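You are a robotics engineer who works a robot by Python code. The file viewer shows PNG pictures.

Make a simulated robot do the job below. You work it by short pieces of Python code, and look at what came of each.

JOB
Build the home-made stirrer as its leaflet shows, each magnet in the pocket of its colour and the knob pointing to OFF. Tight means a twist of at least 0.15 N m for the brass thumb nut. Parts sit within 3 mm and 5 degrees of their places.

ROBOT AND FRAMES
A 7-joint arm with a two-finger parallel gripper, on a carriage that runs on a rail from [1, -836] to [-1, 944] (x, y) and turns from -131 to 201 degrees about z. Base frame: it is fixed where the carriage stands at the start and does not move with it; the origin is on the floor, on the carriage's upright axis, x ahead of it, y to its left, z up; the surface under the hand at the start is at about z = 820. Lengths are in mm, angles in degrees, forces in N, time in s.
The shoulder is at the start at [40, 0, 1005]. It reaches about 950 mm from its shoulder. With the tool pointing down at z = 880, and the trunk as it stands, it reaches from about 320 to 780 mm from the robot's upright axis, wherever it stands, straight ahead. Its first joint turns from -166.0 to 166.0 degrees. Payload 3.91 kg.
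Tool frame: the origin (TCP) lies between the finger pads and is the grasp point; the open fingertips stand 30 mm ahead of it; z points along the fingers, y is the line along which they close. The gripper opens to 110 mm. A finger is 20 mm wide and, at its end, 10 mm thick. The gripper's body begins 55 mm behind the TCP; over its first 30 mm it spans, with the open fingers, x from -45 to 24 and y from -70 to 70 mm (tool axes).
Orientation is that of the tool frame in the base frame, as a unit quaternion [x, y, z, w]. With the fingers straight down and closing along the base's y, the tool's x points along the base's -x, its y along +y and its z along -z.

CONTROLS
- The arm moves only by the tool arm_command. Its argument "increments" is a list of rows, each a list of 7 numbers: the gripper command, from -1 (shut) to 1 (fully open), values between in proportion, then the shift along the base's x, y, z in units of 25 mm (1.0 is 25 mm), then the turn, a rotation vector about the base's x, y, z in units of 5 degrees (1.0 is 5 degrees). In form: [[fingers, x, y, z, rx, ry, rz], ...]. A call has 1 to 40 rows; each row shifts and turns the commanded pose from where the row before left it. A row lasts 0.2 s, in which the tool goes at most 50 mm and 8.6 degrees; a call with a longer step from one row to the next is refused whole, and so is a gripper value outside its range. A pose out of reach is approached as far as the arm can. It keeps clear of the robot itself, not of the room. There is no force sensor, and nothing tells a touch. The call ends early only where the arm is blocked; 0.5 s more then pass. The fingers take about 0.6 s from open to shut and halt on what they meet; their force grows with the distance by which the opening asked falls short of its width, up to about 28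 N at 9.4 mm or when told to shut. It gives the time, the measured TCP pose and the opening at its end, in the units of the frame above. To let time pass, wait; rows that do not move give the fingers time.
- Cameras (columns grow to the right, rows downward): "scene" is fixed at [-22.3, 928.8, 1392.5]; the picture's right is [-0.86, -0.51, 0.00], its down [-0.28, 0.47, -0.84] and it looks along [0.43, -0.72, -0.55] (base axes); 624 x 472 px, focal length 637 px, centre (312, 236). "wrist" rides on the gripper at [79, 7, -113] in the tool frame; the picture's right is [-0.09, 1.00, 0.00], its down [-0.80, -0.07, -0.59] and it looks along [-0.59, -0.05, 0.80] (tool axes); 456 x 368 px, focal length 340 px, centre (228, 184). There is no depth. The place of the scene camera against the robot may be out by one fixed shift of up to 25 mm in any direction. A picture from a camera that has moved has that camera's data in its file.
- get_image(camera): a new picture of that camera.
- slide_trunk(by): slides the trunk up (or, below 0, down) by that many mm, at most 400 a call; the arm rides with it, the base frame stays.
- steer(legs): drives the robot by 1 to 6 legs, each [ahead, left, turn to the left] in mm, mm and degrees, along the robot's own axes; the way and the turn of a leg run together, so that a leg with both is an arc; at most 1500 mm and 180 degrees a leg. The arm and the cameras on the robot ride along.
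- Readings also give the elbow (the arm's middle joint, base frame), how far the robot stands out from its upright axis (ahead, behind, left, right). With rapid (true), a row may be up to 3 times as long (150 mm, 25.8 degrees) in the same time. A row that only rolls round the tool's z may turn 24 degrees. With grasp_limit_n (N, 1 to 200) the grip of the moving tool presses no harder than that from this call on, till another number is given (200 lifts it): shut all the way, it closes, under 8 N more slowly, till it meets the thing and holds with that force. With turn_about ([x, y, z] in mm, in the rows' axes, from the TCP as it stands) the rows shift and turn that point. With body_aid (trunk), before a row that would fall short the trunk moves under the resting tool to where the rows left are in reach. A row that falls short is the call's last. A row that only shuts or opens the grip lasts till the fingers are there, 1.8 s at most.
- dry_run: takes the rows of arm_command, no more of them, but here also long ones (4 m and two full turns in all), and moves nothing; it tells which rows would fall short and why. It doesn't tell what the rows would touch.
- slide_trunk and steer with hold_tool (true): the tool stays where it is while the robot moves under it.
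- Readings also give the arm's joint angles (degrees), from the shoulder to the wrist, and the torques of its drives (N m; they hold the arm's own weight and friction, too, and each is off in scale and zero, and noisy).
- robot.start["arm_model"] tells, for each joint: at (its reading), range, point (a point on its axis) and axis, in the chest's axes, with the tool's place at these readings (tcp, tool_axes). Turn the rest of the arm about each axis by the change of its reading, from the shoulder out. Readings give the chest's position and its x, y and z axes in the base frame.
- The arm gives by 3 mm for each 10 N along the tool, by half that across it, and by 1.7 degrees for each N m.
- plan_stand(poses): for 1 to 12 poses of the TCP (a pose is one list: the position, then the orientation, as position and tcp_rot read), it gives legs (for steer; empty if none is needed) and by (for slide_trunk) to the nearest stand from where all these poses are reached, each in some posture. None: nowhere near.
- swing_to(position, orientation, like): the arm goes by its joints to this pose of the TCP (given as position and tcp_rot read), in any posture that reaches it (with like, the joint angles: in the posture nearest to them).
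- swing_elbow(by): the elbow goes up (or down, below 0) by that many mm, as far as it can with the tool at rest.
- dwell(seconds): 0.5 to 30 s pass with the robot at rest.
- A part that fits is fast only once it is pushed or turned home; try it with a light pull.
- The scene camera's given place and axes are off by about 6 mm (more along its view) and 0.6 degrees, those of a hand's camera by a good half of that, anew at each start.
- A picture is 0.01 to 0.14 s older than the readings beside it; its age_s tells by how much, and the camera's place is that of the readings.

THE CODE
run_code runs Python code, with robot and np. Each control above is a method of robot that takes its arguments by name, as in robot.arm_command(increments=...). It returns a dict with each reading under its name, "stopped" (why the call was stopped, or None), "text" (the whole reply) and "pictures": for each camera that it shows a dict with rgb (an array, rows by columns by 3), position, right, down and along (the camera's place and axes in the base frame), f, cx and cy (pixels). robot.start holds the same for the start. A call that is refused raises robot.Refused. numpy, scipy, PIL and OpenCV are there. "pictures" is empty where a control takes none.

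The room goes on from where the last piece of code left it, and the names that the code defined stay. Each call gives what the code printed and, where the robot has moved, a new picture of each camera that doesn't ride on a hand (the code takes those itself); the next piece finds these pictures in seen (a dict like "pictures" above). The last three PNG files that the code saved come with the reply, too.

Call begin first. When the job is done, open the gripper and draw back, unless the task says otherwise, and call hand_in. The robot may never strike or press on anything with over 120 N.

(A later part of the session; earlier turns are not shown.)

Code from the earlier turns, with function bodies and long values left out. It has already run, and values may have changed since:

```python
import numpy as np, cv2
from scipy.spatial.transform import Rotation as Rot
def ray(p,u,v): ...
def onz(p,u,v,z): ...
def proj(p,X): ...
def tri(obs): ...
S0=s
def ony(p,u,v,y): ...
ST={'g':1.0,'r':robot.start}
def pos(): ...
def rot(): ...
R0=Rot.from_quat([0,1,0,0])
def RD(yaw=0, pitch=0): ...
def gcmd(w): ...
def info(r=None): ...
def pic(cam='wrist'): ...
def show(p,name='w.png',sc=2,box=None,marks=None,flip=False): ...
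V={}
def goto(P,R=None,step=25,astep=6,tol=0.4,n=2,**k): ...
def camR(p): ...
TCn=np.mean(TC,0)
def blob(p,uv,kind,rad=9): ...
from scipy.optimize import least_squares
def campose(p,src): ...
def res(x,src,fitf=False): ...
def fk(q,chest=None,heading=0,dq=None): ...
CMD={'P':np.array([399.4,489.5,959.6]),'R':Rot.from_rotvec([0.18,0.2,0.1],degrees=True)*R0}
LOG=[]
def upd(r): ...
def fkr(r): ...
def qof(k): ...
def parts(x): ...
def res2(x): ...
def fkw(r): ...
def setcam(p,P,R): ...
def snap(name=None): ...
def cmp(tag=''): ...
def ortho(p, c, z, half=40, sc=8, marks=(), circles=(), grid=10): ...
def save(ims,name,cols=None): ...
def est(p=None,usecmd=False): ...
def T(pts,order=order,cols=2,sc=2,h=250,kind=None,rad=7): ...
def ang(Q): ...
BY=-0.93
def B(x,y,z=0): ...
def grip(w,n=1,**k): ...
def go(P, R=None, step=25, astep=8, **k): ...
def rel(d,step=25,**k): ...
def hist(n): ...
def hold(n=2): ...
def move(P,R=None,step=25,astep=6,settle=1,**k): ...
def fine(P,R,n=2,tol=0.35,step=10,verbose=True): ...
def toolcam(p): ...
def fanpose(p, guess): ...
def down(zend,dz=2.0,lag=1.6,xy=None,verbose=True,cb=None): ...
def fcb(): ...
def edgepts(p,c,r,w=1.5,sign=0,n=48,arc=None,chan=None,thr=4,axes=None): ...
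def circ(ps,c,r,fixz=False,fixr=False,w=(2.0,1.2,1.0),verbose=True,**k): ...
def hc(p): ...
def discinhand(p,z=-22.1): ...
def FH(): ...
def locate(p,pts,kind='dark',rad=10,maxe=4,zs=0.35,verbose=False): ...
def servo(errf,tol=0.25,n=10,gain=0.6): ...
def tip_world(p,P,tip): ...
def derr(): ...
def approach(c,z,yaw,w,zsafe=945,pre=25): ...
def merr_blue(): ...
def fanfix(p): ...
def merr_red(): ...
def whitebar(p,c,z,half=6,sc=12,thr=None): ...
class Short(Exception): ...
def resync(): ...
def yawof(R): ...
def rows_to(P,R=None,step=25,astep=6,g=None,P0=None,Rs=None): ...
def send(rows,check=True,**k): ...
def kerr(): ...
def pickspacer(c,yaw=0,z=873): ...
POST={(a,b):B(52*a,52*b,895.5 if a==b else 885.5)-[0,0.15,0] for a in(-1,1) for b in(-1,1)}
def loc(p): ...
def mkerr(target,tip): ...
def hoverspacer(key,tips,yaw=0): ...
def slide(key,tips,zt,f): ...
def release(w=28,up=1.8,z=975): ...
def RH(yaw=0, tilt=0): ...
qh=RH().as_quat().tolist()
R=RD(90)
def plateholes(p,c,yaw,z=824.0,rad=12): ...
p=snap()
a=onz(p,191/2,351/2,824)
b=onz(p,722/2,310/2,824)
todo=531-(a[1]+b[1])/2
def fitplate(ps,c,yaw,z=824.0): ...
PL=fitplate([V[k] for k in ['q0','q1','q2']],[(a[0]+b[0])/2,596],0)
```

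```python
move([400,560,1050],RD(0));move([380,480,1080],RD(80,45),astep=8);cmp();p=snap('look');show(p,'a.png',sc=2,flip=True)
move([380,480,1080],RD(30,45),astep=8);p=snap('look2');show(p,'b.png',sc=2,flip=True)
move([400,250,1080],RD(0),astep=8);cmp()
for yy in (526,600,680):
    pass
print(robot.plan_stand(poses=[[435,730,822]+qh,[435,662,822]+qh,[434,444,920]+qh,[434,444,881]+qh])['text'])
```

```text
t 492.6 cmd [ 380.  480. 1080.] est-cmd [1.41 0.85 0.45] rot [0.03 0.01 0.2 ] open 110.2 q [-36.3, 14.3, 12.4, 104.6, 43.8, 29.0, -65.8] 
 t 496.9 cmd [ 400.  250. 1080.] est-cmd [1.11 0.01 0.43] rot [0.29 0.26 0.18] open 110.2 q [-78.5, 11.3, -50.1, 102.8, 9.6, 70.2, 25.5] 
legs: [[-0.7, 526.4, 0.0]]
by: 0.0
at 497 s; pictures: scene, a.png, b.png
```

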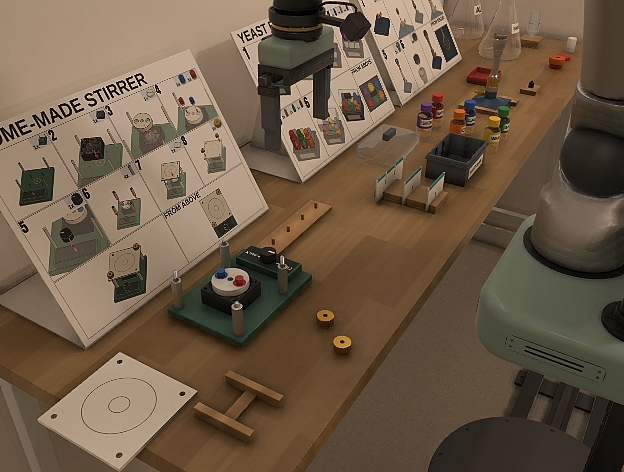

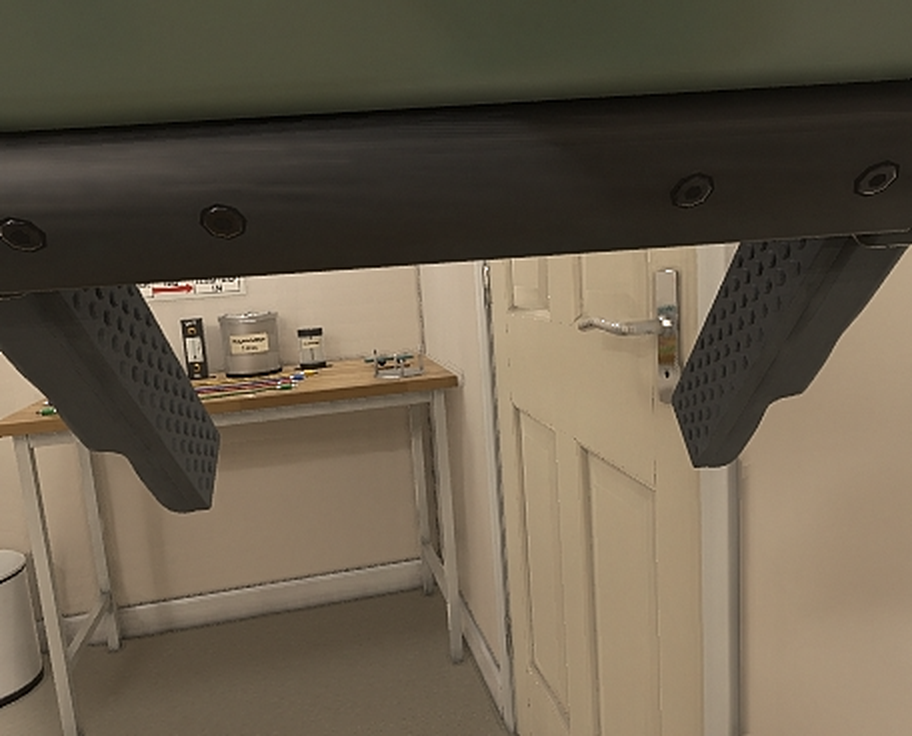

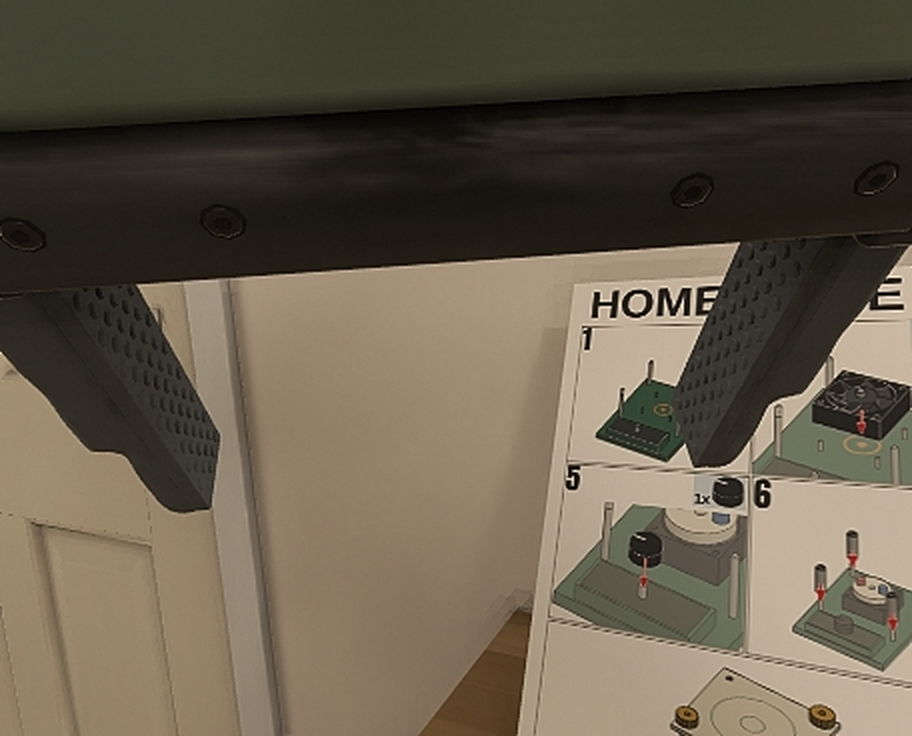

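```python
move([420,100,1080],RD(0));grip(24)
r=upd(robot.steer(legs=[[0,650,0]]));print(r['text']);resync();cmp();print(fkw(r)[0],r['position'])
rows=rows_to([435,730,1000],RH(),step=25,astep=6)
print(robot.dry_run(increments=rows)['text'])
rows2=rows_to([435,730,1000],RH(),step=100,astep=20)+rows_to([435,715,822],P0=[435,730,1000],step=50)+rows_to([435,662,822],P0=[435,715,822],step=50)+rows_to([435,662,920],P0=[435,662,822],step=50)+rows_to([434,444,920],P0=[435,662,920],step=50)+rows_to([434,444,881],P0=[434,444,920],step=50)
print(robot.dry_run(increments=rows2)['text'])
```

```text
time: 506.4
position: [420.1, 758.3, 1079.2]
tcp_rot: [-0.005, 1.0, 0.002, -0.002]
opening: 23.6
joint angles: [-68.1, 2.1, -54.8, 110.7, 2.1, 68.3, 12.2]
joint torques: [0.42, -6.54, -0.16, -7.77, -0.08, 0.06, 0.07]
elbow: [78.7, 678.0, 1383.9]
trunk travel left (down, up): [-449.0, 141.0]
robot x, y, heading: [1.9, 655.5, 0.3]
stands out: [469.0, 209.0, 499.0, 1702.0]
chest position: [-0.9, 657.1, 1004.0]
chest axes: [[1.0, 0.0057, 0.0001], [-0.0057, 1.0, -0.0001], [-0.0001, 0.0001, 1.0]]
 t 506.4 cmd [ 422.41  757.54 1078.89] est-cmd [0. 0. 0.] rot [0. 0. 0.] open 23.6 q [-68.1, 2.1, -54.8, 110.7, 2.1, 68.3, 12.2] 
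[ 422.76  757.36 1078.85] [420.1, 758.3, 1079.2]
every row is in reach
every row is in reach
at 506 s; pictures: scene
```

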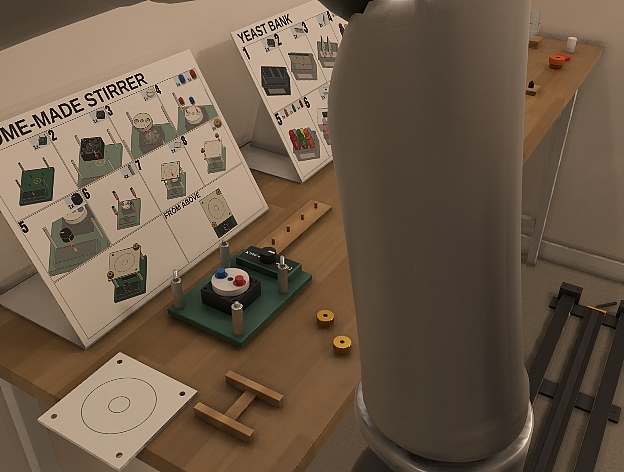

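```python
def fk0(r):
    P,R=fk(r['joint angles']);Rc=Rot.from_matrix(np.array(r['chest axes']).T);return Rc.apply(P),Rc*R
D=np.array([np.array(l['r']['position'])+[0.62,0.11,-0.12]-fk0(l['r'])[0] for l in LOG[:-1]]);Cc=np.array([l['r']['chest position'] for l in LOG[:-1]])
for i in range(0,len(D),30): print(i,D[i:i+30].mean(0),D[i:i+30].std(0),Cc[i:i+30].mean(0))
I0=len(LOG)-1;CAMS=[]
def baseoff():
    d={tuple(l['r']['position']):np.array(l['r']['position'])+[0.62,0.11,-0.12]-fk0(l['r'])[0] for l in LOG[I0:]}
    v=list(d.values())[-40:]+CAMS[-20:]
    return np.mean(v,0)
def fkw(r):
    P,R=fk0(r);return P+baseoff(),R
_snap=snap
def snap(name=None):
    p=_snap(name);P0,R_=fk0(p['r']);v=p['raw']['position']-p['RR'].apply(TCn)-[0.53,0.1,-0.11]-P0
    if not CAMS or np.linalg.norm(v-CAMS[-1])>1e-2: CAMS.append(v)
    return p
resync()
go([405,600,1000],RD(0))
grip(110)
for nm,(x_,y_,z_,yaw,pit) in dict(r0=(405,596,950,0,0),r1=(400,600,925,0,0),r2=(435,620,940,-90,0),r3=(435,400,965,-90,0),r4=(410,378,965,0,0)).items():
    if nm=='r3': rel([0,0,30])
    r=move([x_,y_,z_],RD(yaw,pit),astep=8);snap(nm);cmp(nm)
print(baseoff())
for k in ['r0','r1','r2','r3','r4']: setcam(V[k],*est(V[k]))
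PL=fitplate([V[k] for k in ['r0','r1','r2']],PL[:2],0)
for k in ['r3','r4']: locate(V[k],FH(),maxe=5,rad=8,verbose=True)
```

```text
0 [   0.64    0.19 1005.11] [0.61 0.7  0.75] [  -0.11   -0.19 1005.99]
30 [   0.68    0.14 1005.59] [0.85 0.77 0.91] [  -0.11    0.15 1005.5 ]
60 [   0.61    0.54 1004.83] [0.56 0.46 0.57] [  -0.26    0.45 1004.8 ]
90 [   0.98    0.2  1004.76] [0.61 0.65 0.92] [   0.63   -0.47 1005.2 ]
120 [   0.85    0.14 1004.8 ] [0.66 0.66 0.73] [  -0.89    0.76 1004.26]
150 [   0.75   -0.01 1005.06] [0.59 0.64 0.64] [   0.27   -0.5  1003.68]
180 [   0.65    0.22 1004.9 ] [0.75 0.64 0.6 ] [   0.24   -0.5  1003.64]
210 [   0.63    0.24 1004.05] [0.61 0.57 2.15] [   0.23   -0.02 1003.68]
240 [   0.49   -0.03 1004.72] [0.64 0.49 0.73] [   0.14   -0.06 1004.58]
270 [   0.69   -0.05 1004.82] [0.68 0.65 0.83] [   0.13    0.53 1004.54]
300 [   0.95    0.27 1005.13] [0.96 0.83 0.93] [   0.07    0.7  1004.56]
330 [   0.87   -0.08 1004.7 ] [0.64 0.64 0.67] [   0.02    0.66 1004.44]
360 [   0.59    0.02 1004.92] [0.66 0.65 0.55] [  -0.05    0.8  1004.79]
390 [   0.72    0.28 1004.83] [0.78 0.55 0.69] [  -0.31    0.12 1005.05]
420 [   0.43    0.05 1004.38] [0.69 0.83 0.75] [   0.76   -0.35 1004.14]
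450 [   0.15   -1.11 1003.97] [0. 0. 0.] [  -1.     0.6 1003.4]
r0 t 510.4 cmd [405. 596. 950.] est-cmd [ 0.22 -0.24 -1.44] rot [-0.04  0.04  0.12] open 110.1 q [-45.6, 13.6, -61.0, 126.8, 16.1, 47.7, -25.5] 
r1 t 511.1 cmd [400. 600. 925.] est-cmd [-0.17 -0.02 -1.1 ] rot [-0.09  0.06  0.17] open 110.1 q [-43.2, 15.9, -58.2, 129.4, 19.5, 43.8, -28.2] 
r2 t 514.0 cmd [435. 620. 940.] est-cmd [-0.54 -0.62 -0.35] rot [-0.02  0.19 -0.31] open 110.1 q [-57.1, 33.1, -78.0, 122.8, 39.6, 56.8, 47.5] 
r3 t 517.3 cmd [435. 400. 965.] est-cmd [-1.46 -0.06 -1.38] rot [ 0.1   0.24 -0.09] open 110.1 q [-17.6, 36.2, -68.8, 107.6, 37.8, 63.6, 24.5] 
r4 t 520.0 cmd [410. 378. 965.] est-cmd [-1.31  0.78 -0.91] rot [0.02 0.03 0.  ] open 110.1 q [-1.5, 24.0, -47.9, 109.3, 21.3, 56.0, -55.8] 
[   0.2   656.48 1004.43]
plate [434.8  596.92 824.68  -0.16] [4, 4, 4] [-0.14 -0.5   0.21 -0.57  0.12 -0.5   0.09 -0.35 -0.35  0.54 -0.19  0.63
 -0.16  0.46 -0.3   0.57 -0.15 -0.25  0.19 -0.21 -0.17 -0.19 -0.12 -0.21]
n 4 shift [-0.35 -0.54  0.52] res [-0.12  0.07 -0.15 -0.02  0.23 -0.04  0.05  0.03]
n 2 shift [-0.18 -0.67 -0.  ] res [-0.   -0.04  0.    0.04]
at 520 s; pictures: scene
```

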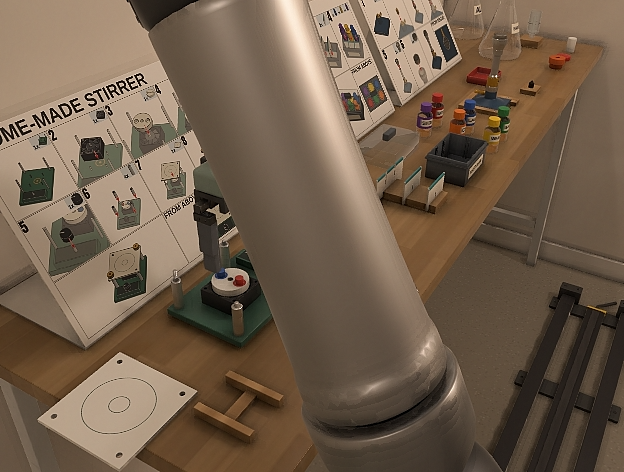

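```python
ST['g']=gcmd(24)
move([420,560,1010],RD(0));move([435,730,1010],RD(0));cmp()
move([435,730,1000],RH(),astep=6);cmp();print(ST['r']['elbow'])
go([434.8,715,900],RH(-0.16));cmp();print(ST['r']['elbow'])
go([434.8,715,822.4],RH(-0.16),step=12);fine([434.8,715,822.4],RH(-0.16));cmp();print(ST['r']['elbow'])
def platepts(c,yaw,z0):
    Rz=Rot.from_euler('z',yaw,degrees=True)
    return [np.array([*c,z0+dz])+Rz.apply([65*a,65*b,0]) for a in(-1,1) for b in(-1,1) for dz in (0,4)]
p=snap('h0');show(p,sc=3,marks=platepts(PL[:2],PL[3],820.2))
```

```text
t 524.7 cmd [ 435.  730. 1010.] est-cmd [-1.55  2.1  -1.97] rot [-0.01 -0.09 -0.05] open 23.5 q [-48.3, 7.9, -40.7, 117.0, 6.1, 57.1, 4.9] 
 t 528.3 cmd [ 435.  730. 1000.] est-cmd [-1.43  1.57 -1.32] rot [-0.09 -0.14 -0.07] open 23.5 q [-70.5, 47.9, -46.2, 110.7, -43.3, 86.7, 46.1] 
[164.6, 927.5, 1239.0]
 t 529.7 cmd [436.23 713.43 901.32] est-cmd [-1.91  1.22 -2.27] rot [-0.1  -0.13  0.13] open 23.5 q [-65.6, 59.4, -40.6, 110.2, -38.6, 79.2, 53.6] 
[198.3, 959.8, 1172.6]
at [435.17 715.37 822.12] err [ 0.37  0.37 -0.28] [ 0.06 -0.14  0.16] open 23.5
 t 532.9 cmd [436.34 713.84 823.53] est-cmd [-1.18  1.53 -1.41] rot [-0.01 -0.26  0.31] open 23.5 q [-62.8, 68.9, -36.2, 105.4, -34.7, 76.7, 57.7] 
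[225.2, 971.0, 1113.4]
at 533 s; pictures: scene, w.png
```

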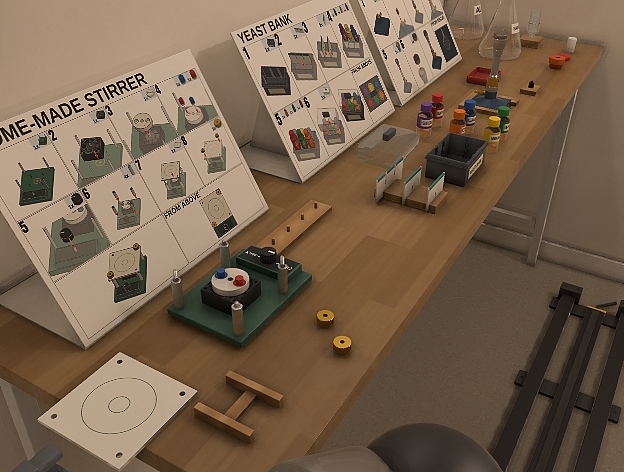

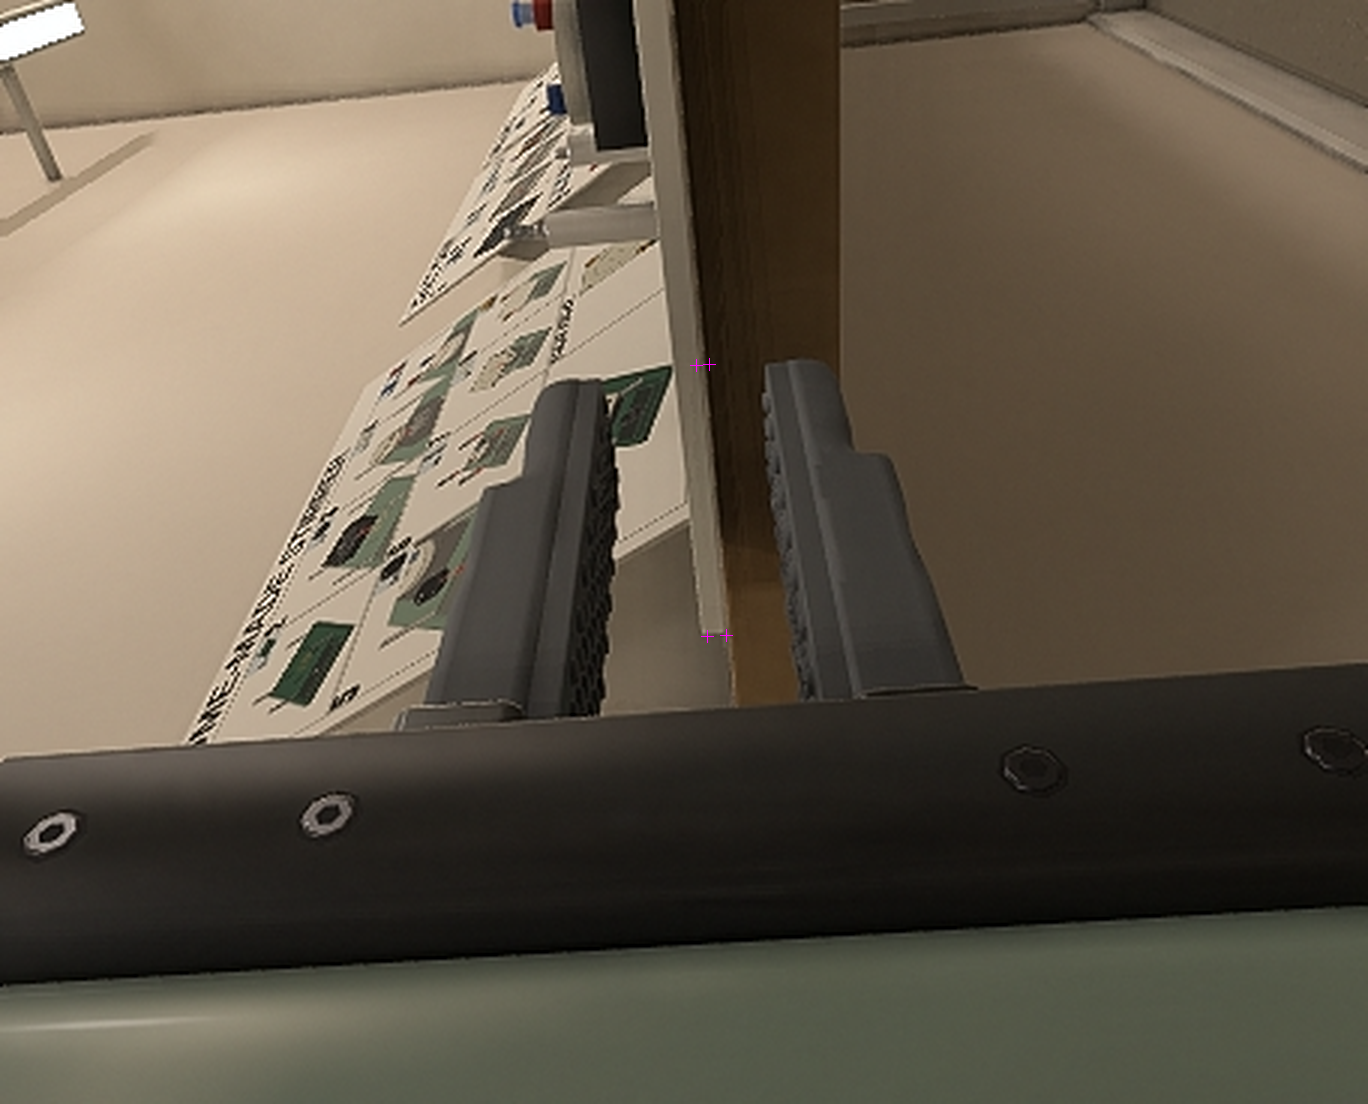

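```python
rel([0,-25,0.7],step=6);go([434.8,665,822.9],None,step=5);fine([434.8,665,822.9],RH(-0.16));cmp()
p=snap('h1');show(p,sc=3,marks=platepts(PL[:2],PL[3],820.8))
def toolplane(p,zt,xr=(-75,40),yr=(-15,15),sc=12):
    q=toolcam(p);xs=np.arange(xr[0],xr[1],1/sc);ys=np.arange(yr[0],yr[1],1/sc)
    X,Y=np.meshgrid(xs,ys);uv=proj(q,np.stack([X,Y,np.full_like(X,zt)],-1)).astype(np.float32)-.5
    im=cv2.remap(p['rgb'],uv[...,0],uv[...,1],cv2.INTER_CUBIC)
    for y in (-2,2): 
        for x in range(xr[0],xr[1],5): cv2.line(im,(int((x-xr[0])*sc),int((y-yr[0])*sc)),(int((x+1-xr[0])*sc),int((y-yr[0])*sc)),(255,0,255),1)
    for x in range(xr[0]+5,xr[1],10): cv2.putText(im,str(x),(int((x-xr[0])*sc),15),0,.45,(255,255,0),1);cv2.line(im,(int((x-xr[0])*sc),18),(int((x-xr[0])*sc),40),(255,255,0),1)
    return im
zt=p['P'][1]-(PL[1]+65);print(zt)
save(toolplane(p,zt),'a.png')
```

```text
at [434.95 665.22 823.69] err [0.15 0.22 0.79] [-0.05 -0.14 -0.36] open 23.5
 t 537.1 cmd [436.31 663.24 824.23] est-cmd [-1.36  1.98 -0.54] rot [-0.14 -0.38 -0.28] open 23.5 q [-60.3, 69.1, -38.3, 110.2, -37.4, 70.6, 59.5] 
3.105050881796842
at 537 s; pictures: scene, w.png, a.png
```

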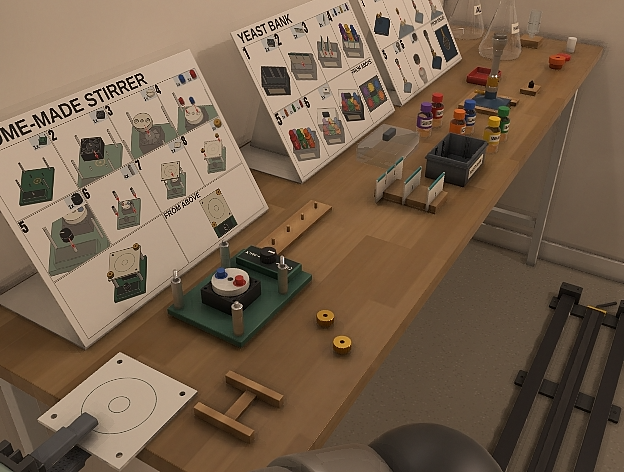

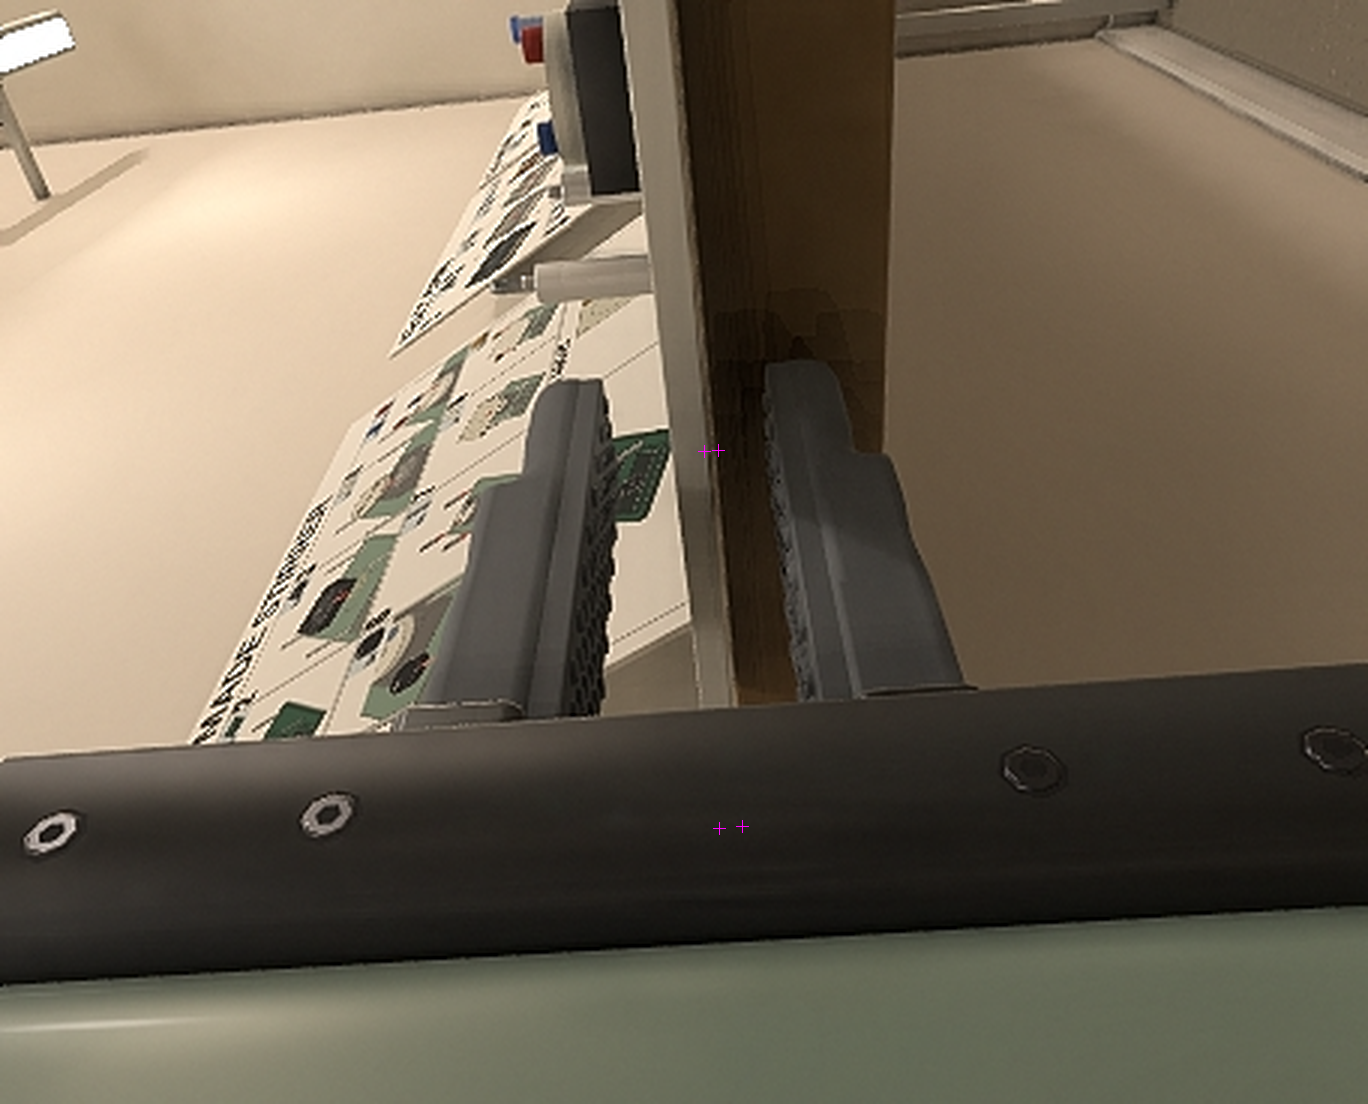

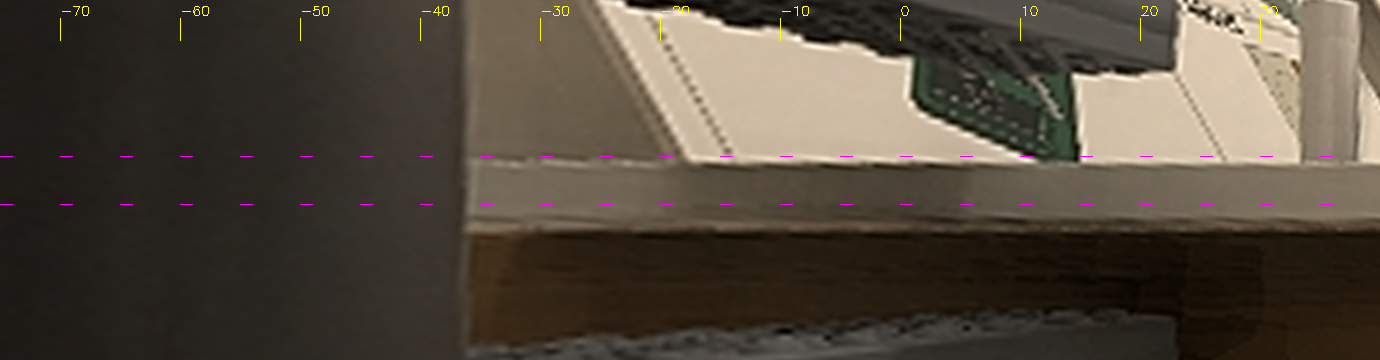

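```python
def sblob(p,uv,kind='dark',rad=6):
    im=p['rgb'].astype(float);H,W=im.shape[:2];u,v=uv
    for it in range(3):
        x0,y0=int(round(u))-rad,int(round(v))-rad
        if x0<0 or y0<0 or x0+2*rad>W or y0+2*rad>H: return None
        w=im[y0:y0+2*rad,x0:x0+2*rad];s=-w.mean(2) if kind=='dark' else (w[...,0]-w[...,1] if kind=='orange' else w.mean(2))
        lo,hi=np.percentile(s,45),s.max()
        if hi-lo<30: return None
        m=(s>(lo+hi)/2).astype(np.uint8);n,lab,st,ce=cv2.connectedComponentsWithStats(m)
        c=[(np.hypot(ce[i][0]+x0+.5-u,ce[i][1]+y0+.5-v),i) for i in range(1,n) if st[i][4]>2 and st[i][0]>0 and st[i][1]>0 and st[i][0]+st[i][2]<2*rad and st[i][1]+st[i][3]<2*rad]
        if not c: return None
        mm=cv2.dilate((lab==min(c)[1]).astype(np.uint8),np.ones((3,3),np.uint8));wt=np.clip((s-lo-0.15*(hi-lo))/(0.6*(hi-lo)),0,1)*mm
        yy,xx=np.mgrid[:2*rad,:2*rad];u,v=(wt*xx).sum()/wt.sum()+x0+.5,(wt*yy).sum()/wt.sum()+y0+.5
    return np.array([u,v])
def holes(c,yaw,z):
    Rz=Rot.from_euler('z',yaw,degrees=True);return [np.array([*c,z])+Rz.apply([52*a,52*b,0]) for a,b in [(-1,-1),(-1,1),(1,1),(1,-1)]]
S1=pic('scene')
pts=[]
for X,uv in zip(holes([431.85,539.23],3.97,824.5),[(640,1087),(486,1259),(280,1166),(445,1011)]): pts.append((X,sblob(S0,np.array(uv)/3)))
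pts.append((np.array([433.75,376.9,833.6]),sblob(S0,np.array([696,897])/3,'orange',5)))
pts.append((np.array([302.8,338.15,833.6]),sblob(S0,np.array([976,946])/3,rad=4)));pts.append((np.array([257.42,372.65,833.6]),sblob(S0,np.array([1026,1025])/3,rad=4)))
pts.append((np.array([314.17,62.02,829.6]),sblob(S0,np.array([1203,673])/3,rad=3)))
pts.append((np.array([292.3,229.75,850.3]),sblob(S0,np.array([1105,806])/3,'bright',5)))
for X,uv in zip(holes([434.8,596.8],-0.17,824.7),[(182,393),(119,455),(54,417),(120,361)]): pts.append((X,sblob(S1,uv)))
pts+=[(np.array([359.73,192.47,865.4]),np.array([1023,704])/3),(np.array([405.02,213.45,865.4]),np.array([928,698])/3),(np.array([519,73.1,865.4]),np.array([887,537])/3),(np.array([337.76,427.6,865.4]),np.array([801,976])/3),(np.array([381.0,325.7,895.3]),np.array([847,769])/3)]
print([u for X,u in pts]);pts=[q for q in pts if q[1] is not None]
def scam(x,p=S0):
    q=dict(p);M=(Rot.from_matrix(camR(S0))*Rot.from_rotvec(x[3:6],degrees=True)).as_matrix();q['position']=S0['position']+x[:3];q['right'],q['down'],q['along']=M[:,0],M[:,1],M[:,2];return q
wt=np.array([1]*(len(pts)-5)+[.3]*5)
s_=least_squares(lambda x:np.concatenate([(proj(scam(x),X)-u)*w for (X,u),w in zip(pts,wt)]),np.zeros(6));SX=s_.x;print(SX);print((s_.fun.reshape(-1,2)/wt[:,None]).T)
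def spic(): return scam(SX,pic('scene'))
def splate(s,c,yaw,z,free=False,verbose=True):
    o=[(i,sblob(s,proj(s,X))) for i,X in enumerate(holes(c,yaw,z))];o=[q for q in o if q[1] is not None]
    f=lambda x:np.concatenate([proj(s,holes(x[:2],x[2],x[3])[i])-u for i,u in o]+[[(x[3]-z)*(0.01 if free else 10)]])
    r=least_squares(f,[*c,yaw,z])
    if verbose: print('splate',r.x,[i for i,u in o],r.fun[:-1])
    return r.x
rel([0,0,-0.5],settle=2);cmp();splate(spic(),PL[:2],PL[3],824.7);pA=snap('h2')
grip(9);send(hold(1));grip(None,grasp_limit_n=200);send(hold(3));cmp();pB=snap('h3');PLg=splate(spic(),PL[:2],PL[3],824.7)
print(pA['P'],pB['P']);save([toolplane(pA,3.1),toolplane(pB,3.1)],'a.png',1)
```

```text
[array([213.48, 362.71]), array([162.1 , 419.77]), array([ 93.39, 388.93]), array([148.59, 337.17]), array([231.97, 298.96]), array([325.38, 315.44]), array([342.23, 341.78]), array([400.93, 224.4 ]), array([368.55, 268.47]), array([182.32, 393.82]), array([119.04, 454.85]), array([ 53.97, 416.32]), array([119.62, 361.86]), array([341.  , 234.67]), array([309.33, 232.67]), array([295.67, 179.  ]), array([267.  , 325.33]), array([282.33, 256.33])]
[-4.3  -0.62 13.4  -0.11  0.08 -0.33]
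[[-0.03 -0.02  0.13  0.17  0.14  0.07  0.06 -0.11 -0.11 -0.05 -0.16 -0.09
   0.11 -0.03 -0.29 -0.36 -0.02 -0.3 ]
 [-0.    0.04 -0.1   0.02  0.21 -0.16 -0.08  0.14 -0.21 -0.02  0.37 -0.18
  -0.18  0.29  0.26 -0.33  0.48  0.82]]
 t 537.8 cmd [436.31 663.24 823.73] est-cmd [-0.82  1.76 -1.49] rot [-0.07 -0.4  -0.25] open 23.5 q [-60.2, 69.2, -38.2, 110.1, -37.4, 70.5, 59.6] 
splate [434.77 596.75  -0.04 824.7 ] [0, 1, 2, 3] [-0.01 -0.14  0.06  0.31 -0.06 -0.09  0.02 -0.17]
 t 540.2 cmd [436.31 663.24 823.73] est-cmd [-0.6   1.17 -0.89] rot [ 0.18 -0.26  0.14] open 4.9 q [-60.3, 69.0, -38.3, 110.4, -37.7, 70.0, 59.6] 
splate [434.63 596.87  -0.05 824.7 ] [0, 1, 2, 3] [-0.02 -0.11  0.03  0.19 -0.03 -0.04  0.03 -0.09]
[435.43 664.9  822.45] [435.57 664.26 822.94]
at 540 s; pictures: scene, a.png
```

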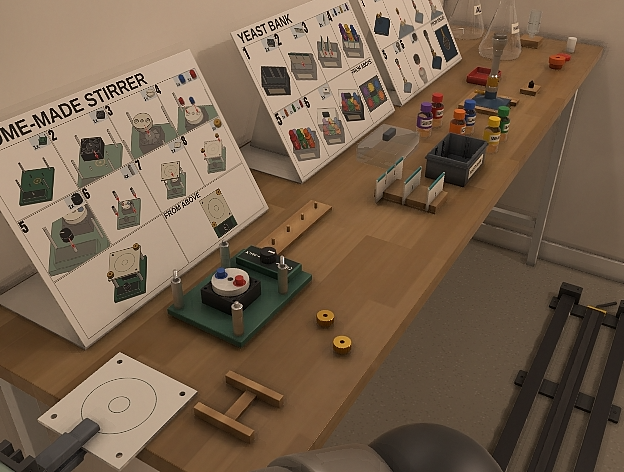

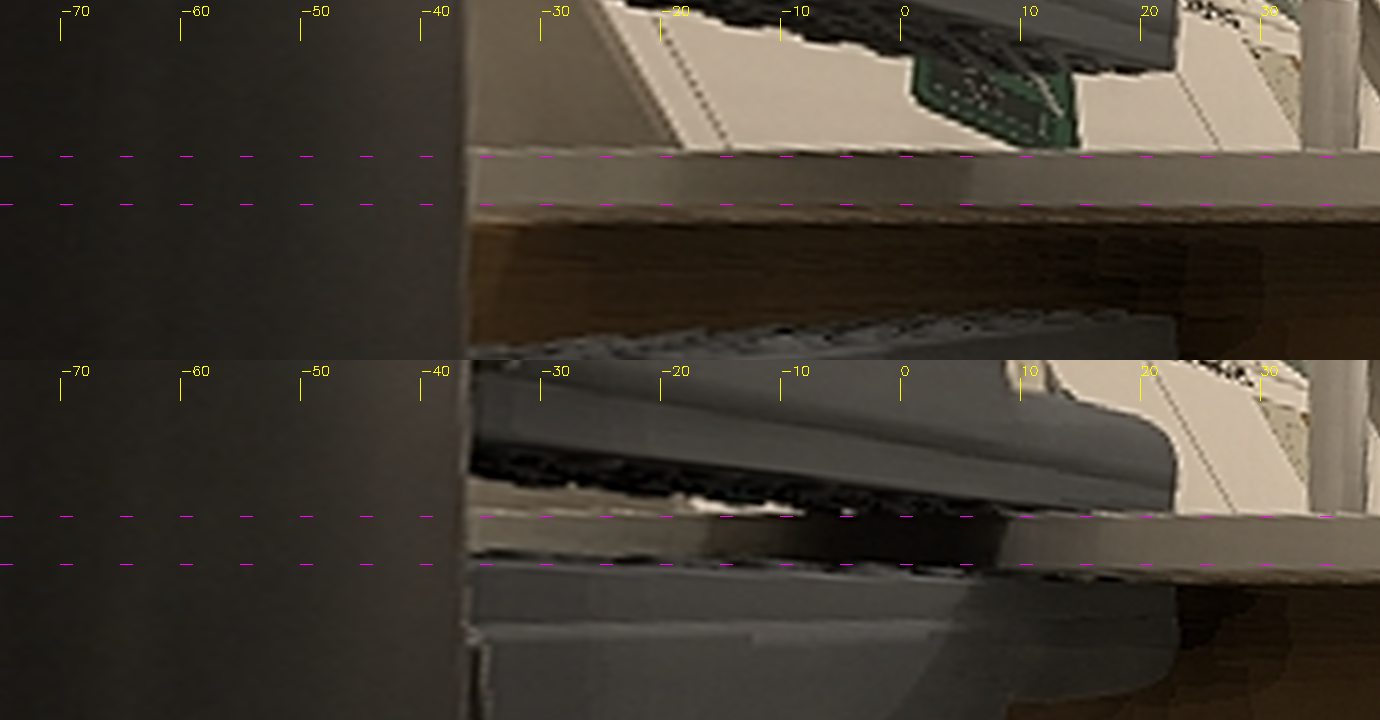

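```python
PH=pB['RR'].inv().apply(np.array([434.7,596.85,822.5])-pB['P']);PHR=pB['RR'].inv()*Rot.from_euler('z',-0.12,degrees=True);print(PH)
def plate_est(p):
    c=p['P']+p['RR'].apply(PH);Rp=p['RR']*PHR;return c,Rp.as_euler('ZYX',degrees=True)
print(plate_est(pB))
rel([0,0,10],step=2);p=snap();cmp();c,e=plate_est(p);print(c,e);splate(spic(),c[:2],e[0],c[2]+2.3,free=True)
rel([0,0,90],step=8);p=snap('h4');cmp();c,e=plate_est(p);print(c,e);splate(spic(),c[:2],e[0],c[2]+2.3,free=True)
show(p,sc=2);save(toolplane(p,3.1),'a.png')
```

```text
[ 0.77  0.16 67.41]
(array([434.7 , 596.85, 822.5 ]), array([-0.12,  0.  ,  0.  ]))
 t 541.8 cmd [436.31 663.24 833.73] est-cmd [-0.86  1.2  -0.15] rot [ 0.39 -0.19  0.13] open 4.9 q [-60.7, 67.5, -38.9, 111.3, -38.2, 70.1, 59.0] 
[434.33 596.85 833.06] [-0.1   0.08  0.22]
splate [435.29 596.44  -0.11 833.85] [0, 1, 2, 3] [-0.15 -0.08 -0.01  0.21  0.16  0.03 -0.01 -0.2 ]
 t 544.6 cmd [436.31 663.24 923.73] est-cmd [-1.3   1.27 -1.25] rot [-0.09  0.04  0.18] open 4.9 q [-64.9, 56.9, -45.5, 116.0, -42.5, 73.2, 53.0] 
[434.13 597.07 922.37] [-0.06  0.27 -0.23]
splate [434.63 596.83   0.01 923.58] [0, 1, 2, 3] [-0.06  0.06  0.08  0.05 -0.03 -0.08 -0.01 -0.02]
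at 545 s; pictures: scene, w.png, a.png
```

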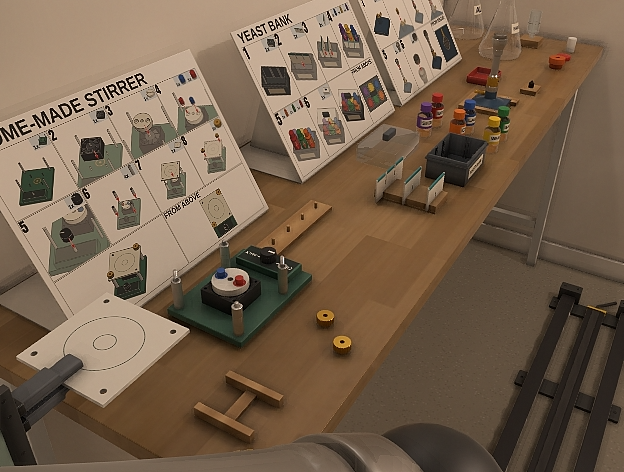

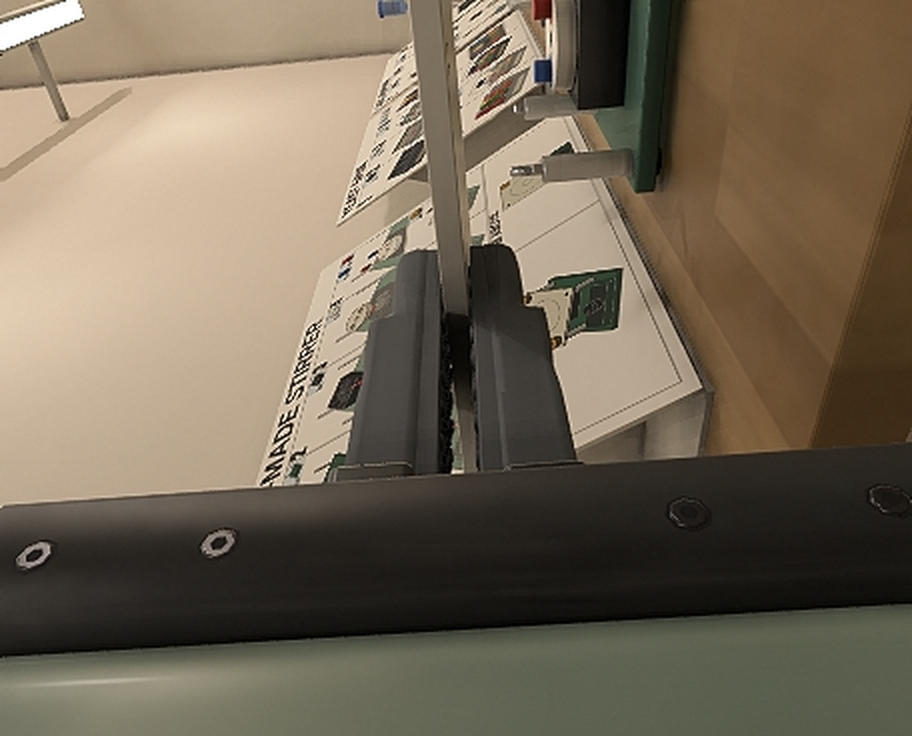

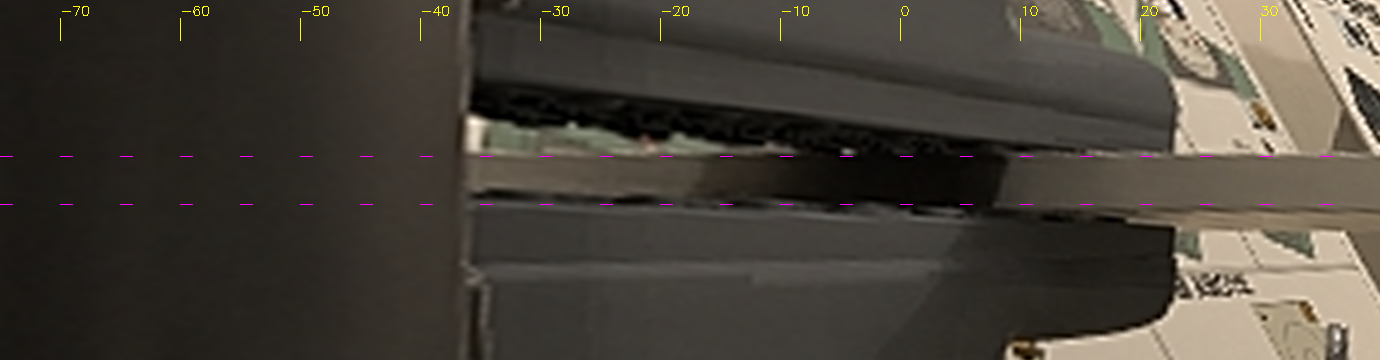

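```python
def toolfor(c,yaw,roll=0,pitch=0):
    Rp=Rot.from_euler('ZYX',[yaw,pitch,roll],degrees=True);R=Rp*PHR.inv();return np.array(c)-R.apply(PH),R
P,R=toolfor([433.8,376.9,922],BY,roll=-0.3)
go(P,R,step=12);cmp();print(ST['r']['elbow'])
P,R=toolfor([433.8,376.9,909],BY,roll=-0.3);go(P,R,step=5);fine(P,R)
p=snap('h5');c,e=plate_est(p);print(c,e);s5=spic();splate(s5,c[:2],e[0],c[2]+2.0);splate(s5,c[:2],e[0],c[2]+2.3,free=True)
mk=[t for t in POST.values()]+[[t[0],t[1],879.3] for t in POST.values()]
show(p,sc=3,marks=mk+platepts(c[:2],e[0],c[2]-2.5),box=(100,0,400,260));show(s5,'s.png',sc=6,box=(140,200,330,360),marks=mk+holes(c[:2],e[0],c[2]+2.3))
```

```text
t 548.9 cmd [436.92 443.02 923.34] est-cmd [-1.82  1.06 -0.34] rot [0.17 0.21 0.39] open 4.9 q [-47.2, 64.0, -57.7, 125.7, -63.5, 44.9, 65.8] 
[298.3, 894.6, 1155.0]
at [435.94 444.69 908.83] err [ 0.32  0.4  -0.26] [-0.2  -0.02 -0.17] open 4.9
[433.79 377.09 909.15] [-1.08 -0.   -0.51]
splate [433.88 377.02  -0.9  911.15] [0, 1, 2, 3] [-0.03  0.14  0.03 -0.22  0.02 -0.06 -0.02  0.22]
splate [432.86 378.23  -0.9  912.27] [0, 1, 2, 3] [ 0.08  0.11  0.04 -0.16 -0.1  -0.06 -0.03  0.14]
at 551 s; pictures: scene, w.png, s.png
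```

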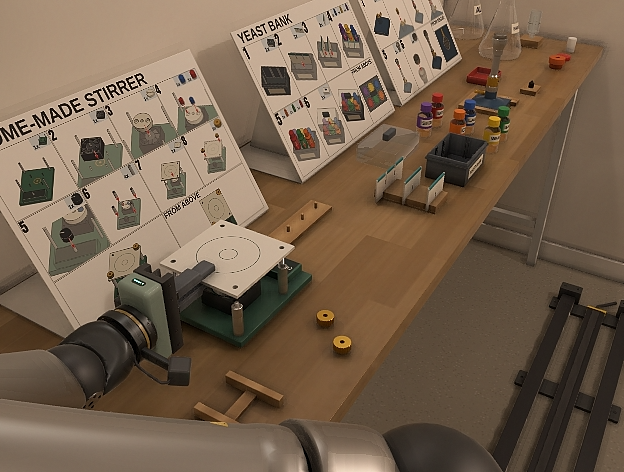

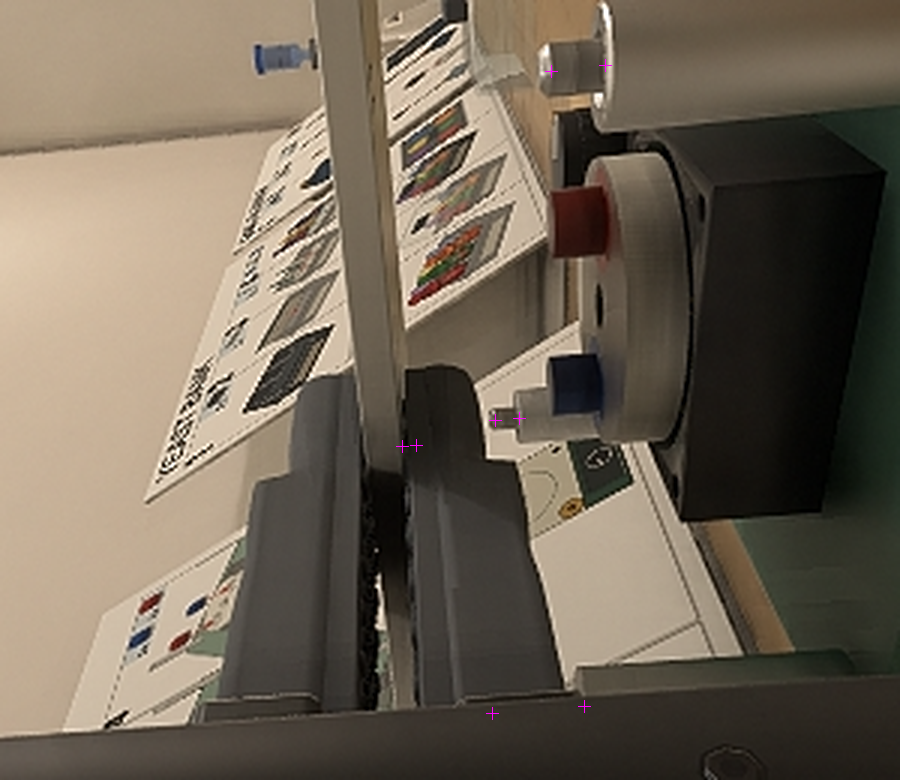

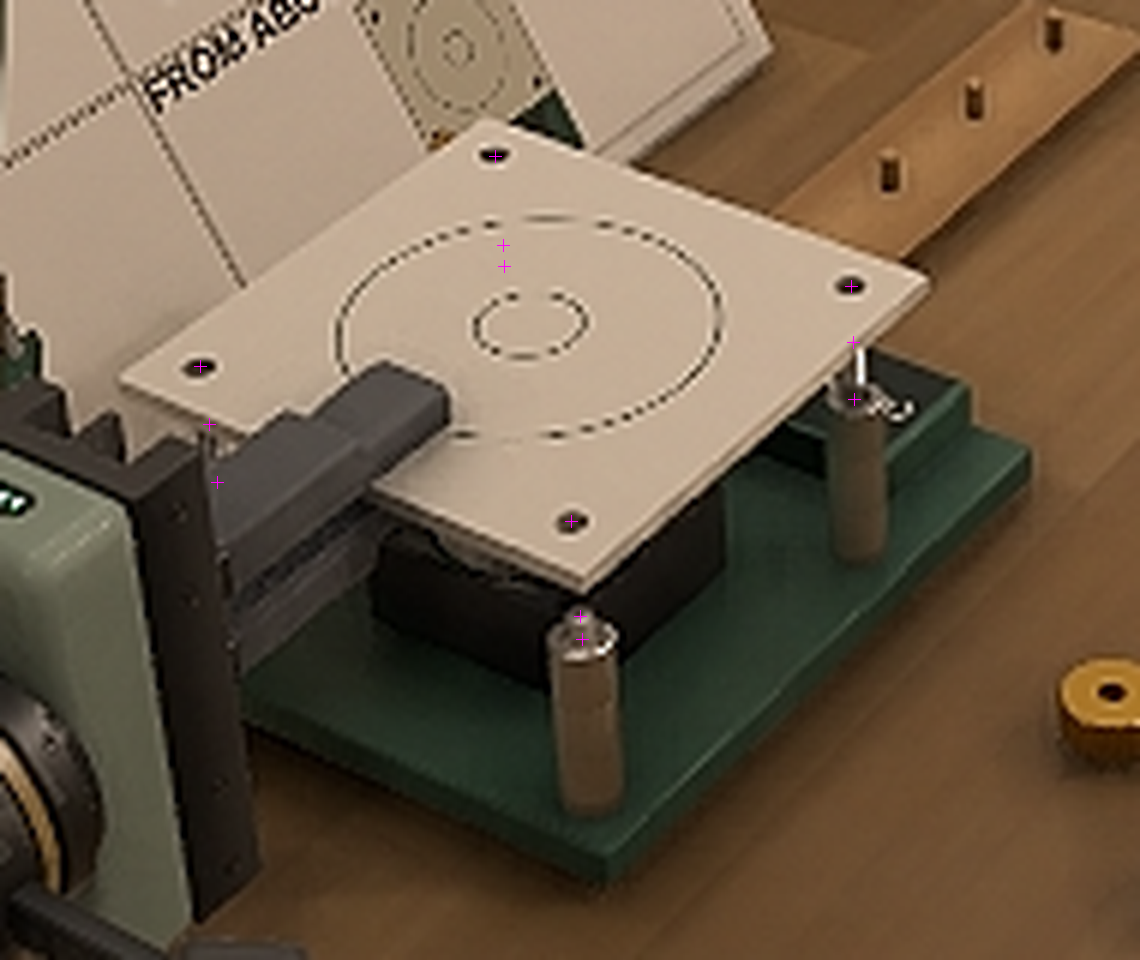

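```python
def pstate():
    p=snap();c,e=plate_est(p);s=spic()
    hs=holes(c[:2],e[0],c[2]+2.0);d=[]
    for X in hs:
        b=sblob(s,proj(s,X));d.append(np.nan if b is None else (b-proj(s,X))[1])
    x=splate(s,c[:2],e[0],c[2]+2.0,verbose=False)
    print('c',c,e,'scene',x[:3],'dv',np.array(d),'lag %.1f'%(p['P'][2]-CMD['P'][2]),ST['r']['joint torques'][3:],ST['r']['opening'])
    return c,e,x
rel([0,0,-8],step=2.5);c,e,x=pstate()
d=np.array([433.8,376.9])-(c[:2]+x[:2])/2;print(d)
rel([0.7*d[0],0.7*d[1],-1.2],settle=2);c,e,x=pstate()
for i in range(5):
    z0=c[2];rel([0,0,-1.3],settle=2);c,e,x=pstate()
    if abs(e[2]+0.5)>0.7 or abs(e[1])>0.7: break
p=snap();s5=spic();show(p,sc=3,box=(100,0,400,260));show(s5,'s.png',sc=6,box=(140,200,330,360))
```

```text
c [433.3  377.28 901.34] [-1.11  0.04 -0.54] scene [434.03 377.12  -1.02] dv [-0.33 -0.09 -0.12 -0.42] lag -0.7 [-0.63, -0.53, 1.19, 0.04] 4.9
[ 0.13 -0.3 ]
c [433.07 376.85 899.96] [-1.09 -0.   -0.5 ] scene [432.96 376.84  -1.01] dv [-0.13  0.22  0.11 -0.19] lag -0.8 [-0.48, -0.52, 1.24, 0.03] 4.9
c [432.59 376.7  898.73] [-1.12 -0.   -0.54] scene [433.08 376.72  -1.04] dv [-0.21  0.08 -0.06 -0.27] lag -0.8 [-0.46, -0.55, 1.33, 0.06] 4.9
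c [433.18 376.52 897.29] [-1.08  0.   -0.48] scene [433.26 376.62  -0.93] dv [-0.2   0.2   0.13 -0.13] lag -0.9 [-0.38, -0.51, 1.27, -0.03] 4.9
c [433.26 376.31 896.06] [-1.07 -0.06 -0.5 ] scene [433.23 376.57  -0.98] dv [-0.13  0.41  0.1  -0.05] lag -0.8 [-0.31, -0.53, 1.25, -0.02] 4.9
c [433.46 376.76 894.96] [-1.11 -0.05 -0.52] scene [432.84 376.35  -1.06] dv [-0.14  0.28  0.04 -0.1 ] lag -0.6 [-0.66, -0.5, 1.26, -0.04] 4.9
c [433.01 376.56 893.5 ] [-1.11  0.01 -0.49] scene [433.26 376.63  -1.05] dv [-0.17  0.18   nan -0.19] lag -0.8 [-0.54, -0.58, 1.23, 0.02] 4.9
at 557 s; pictures: scene, w.png, s.png
```

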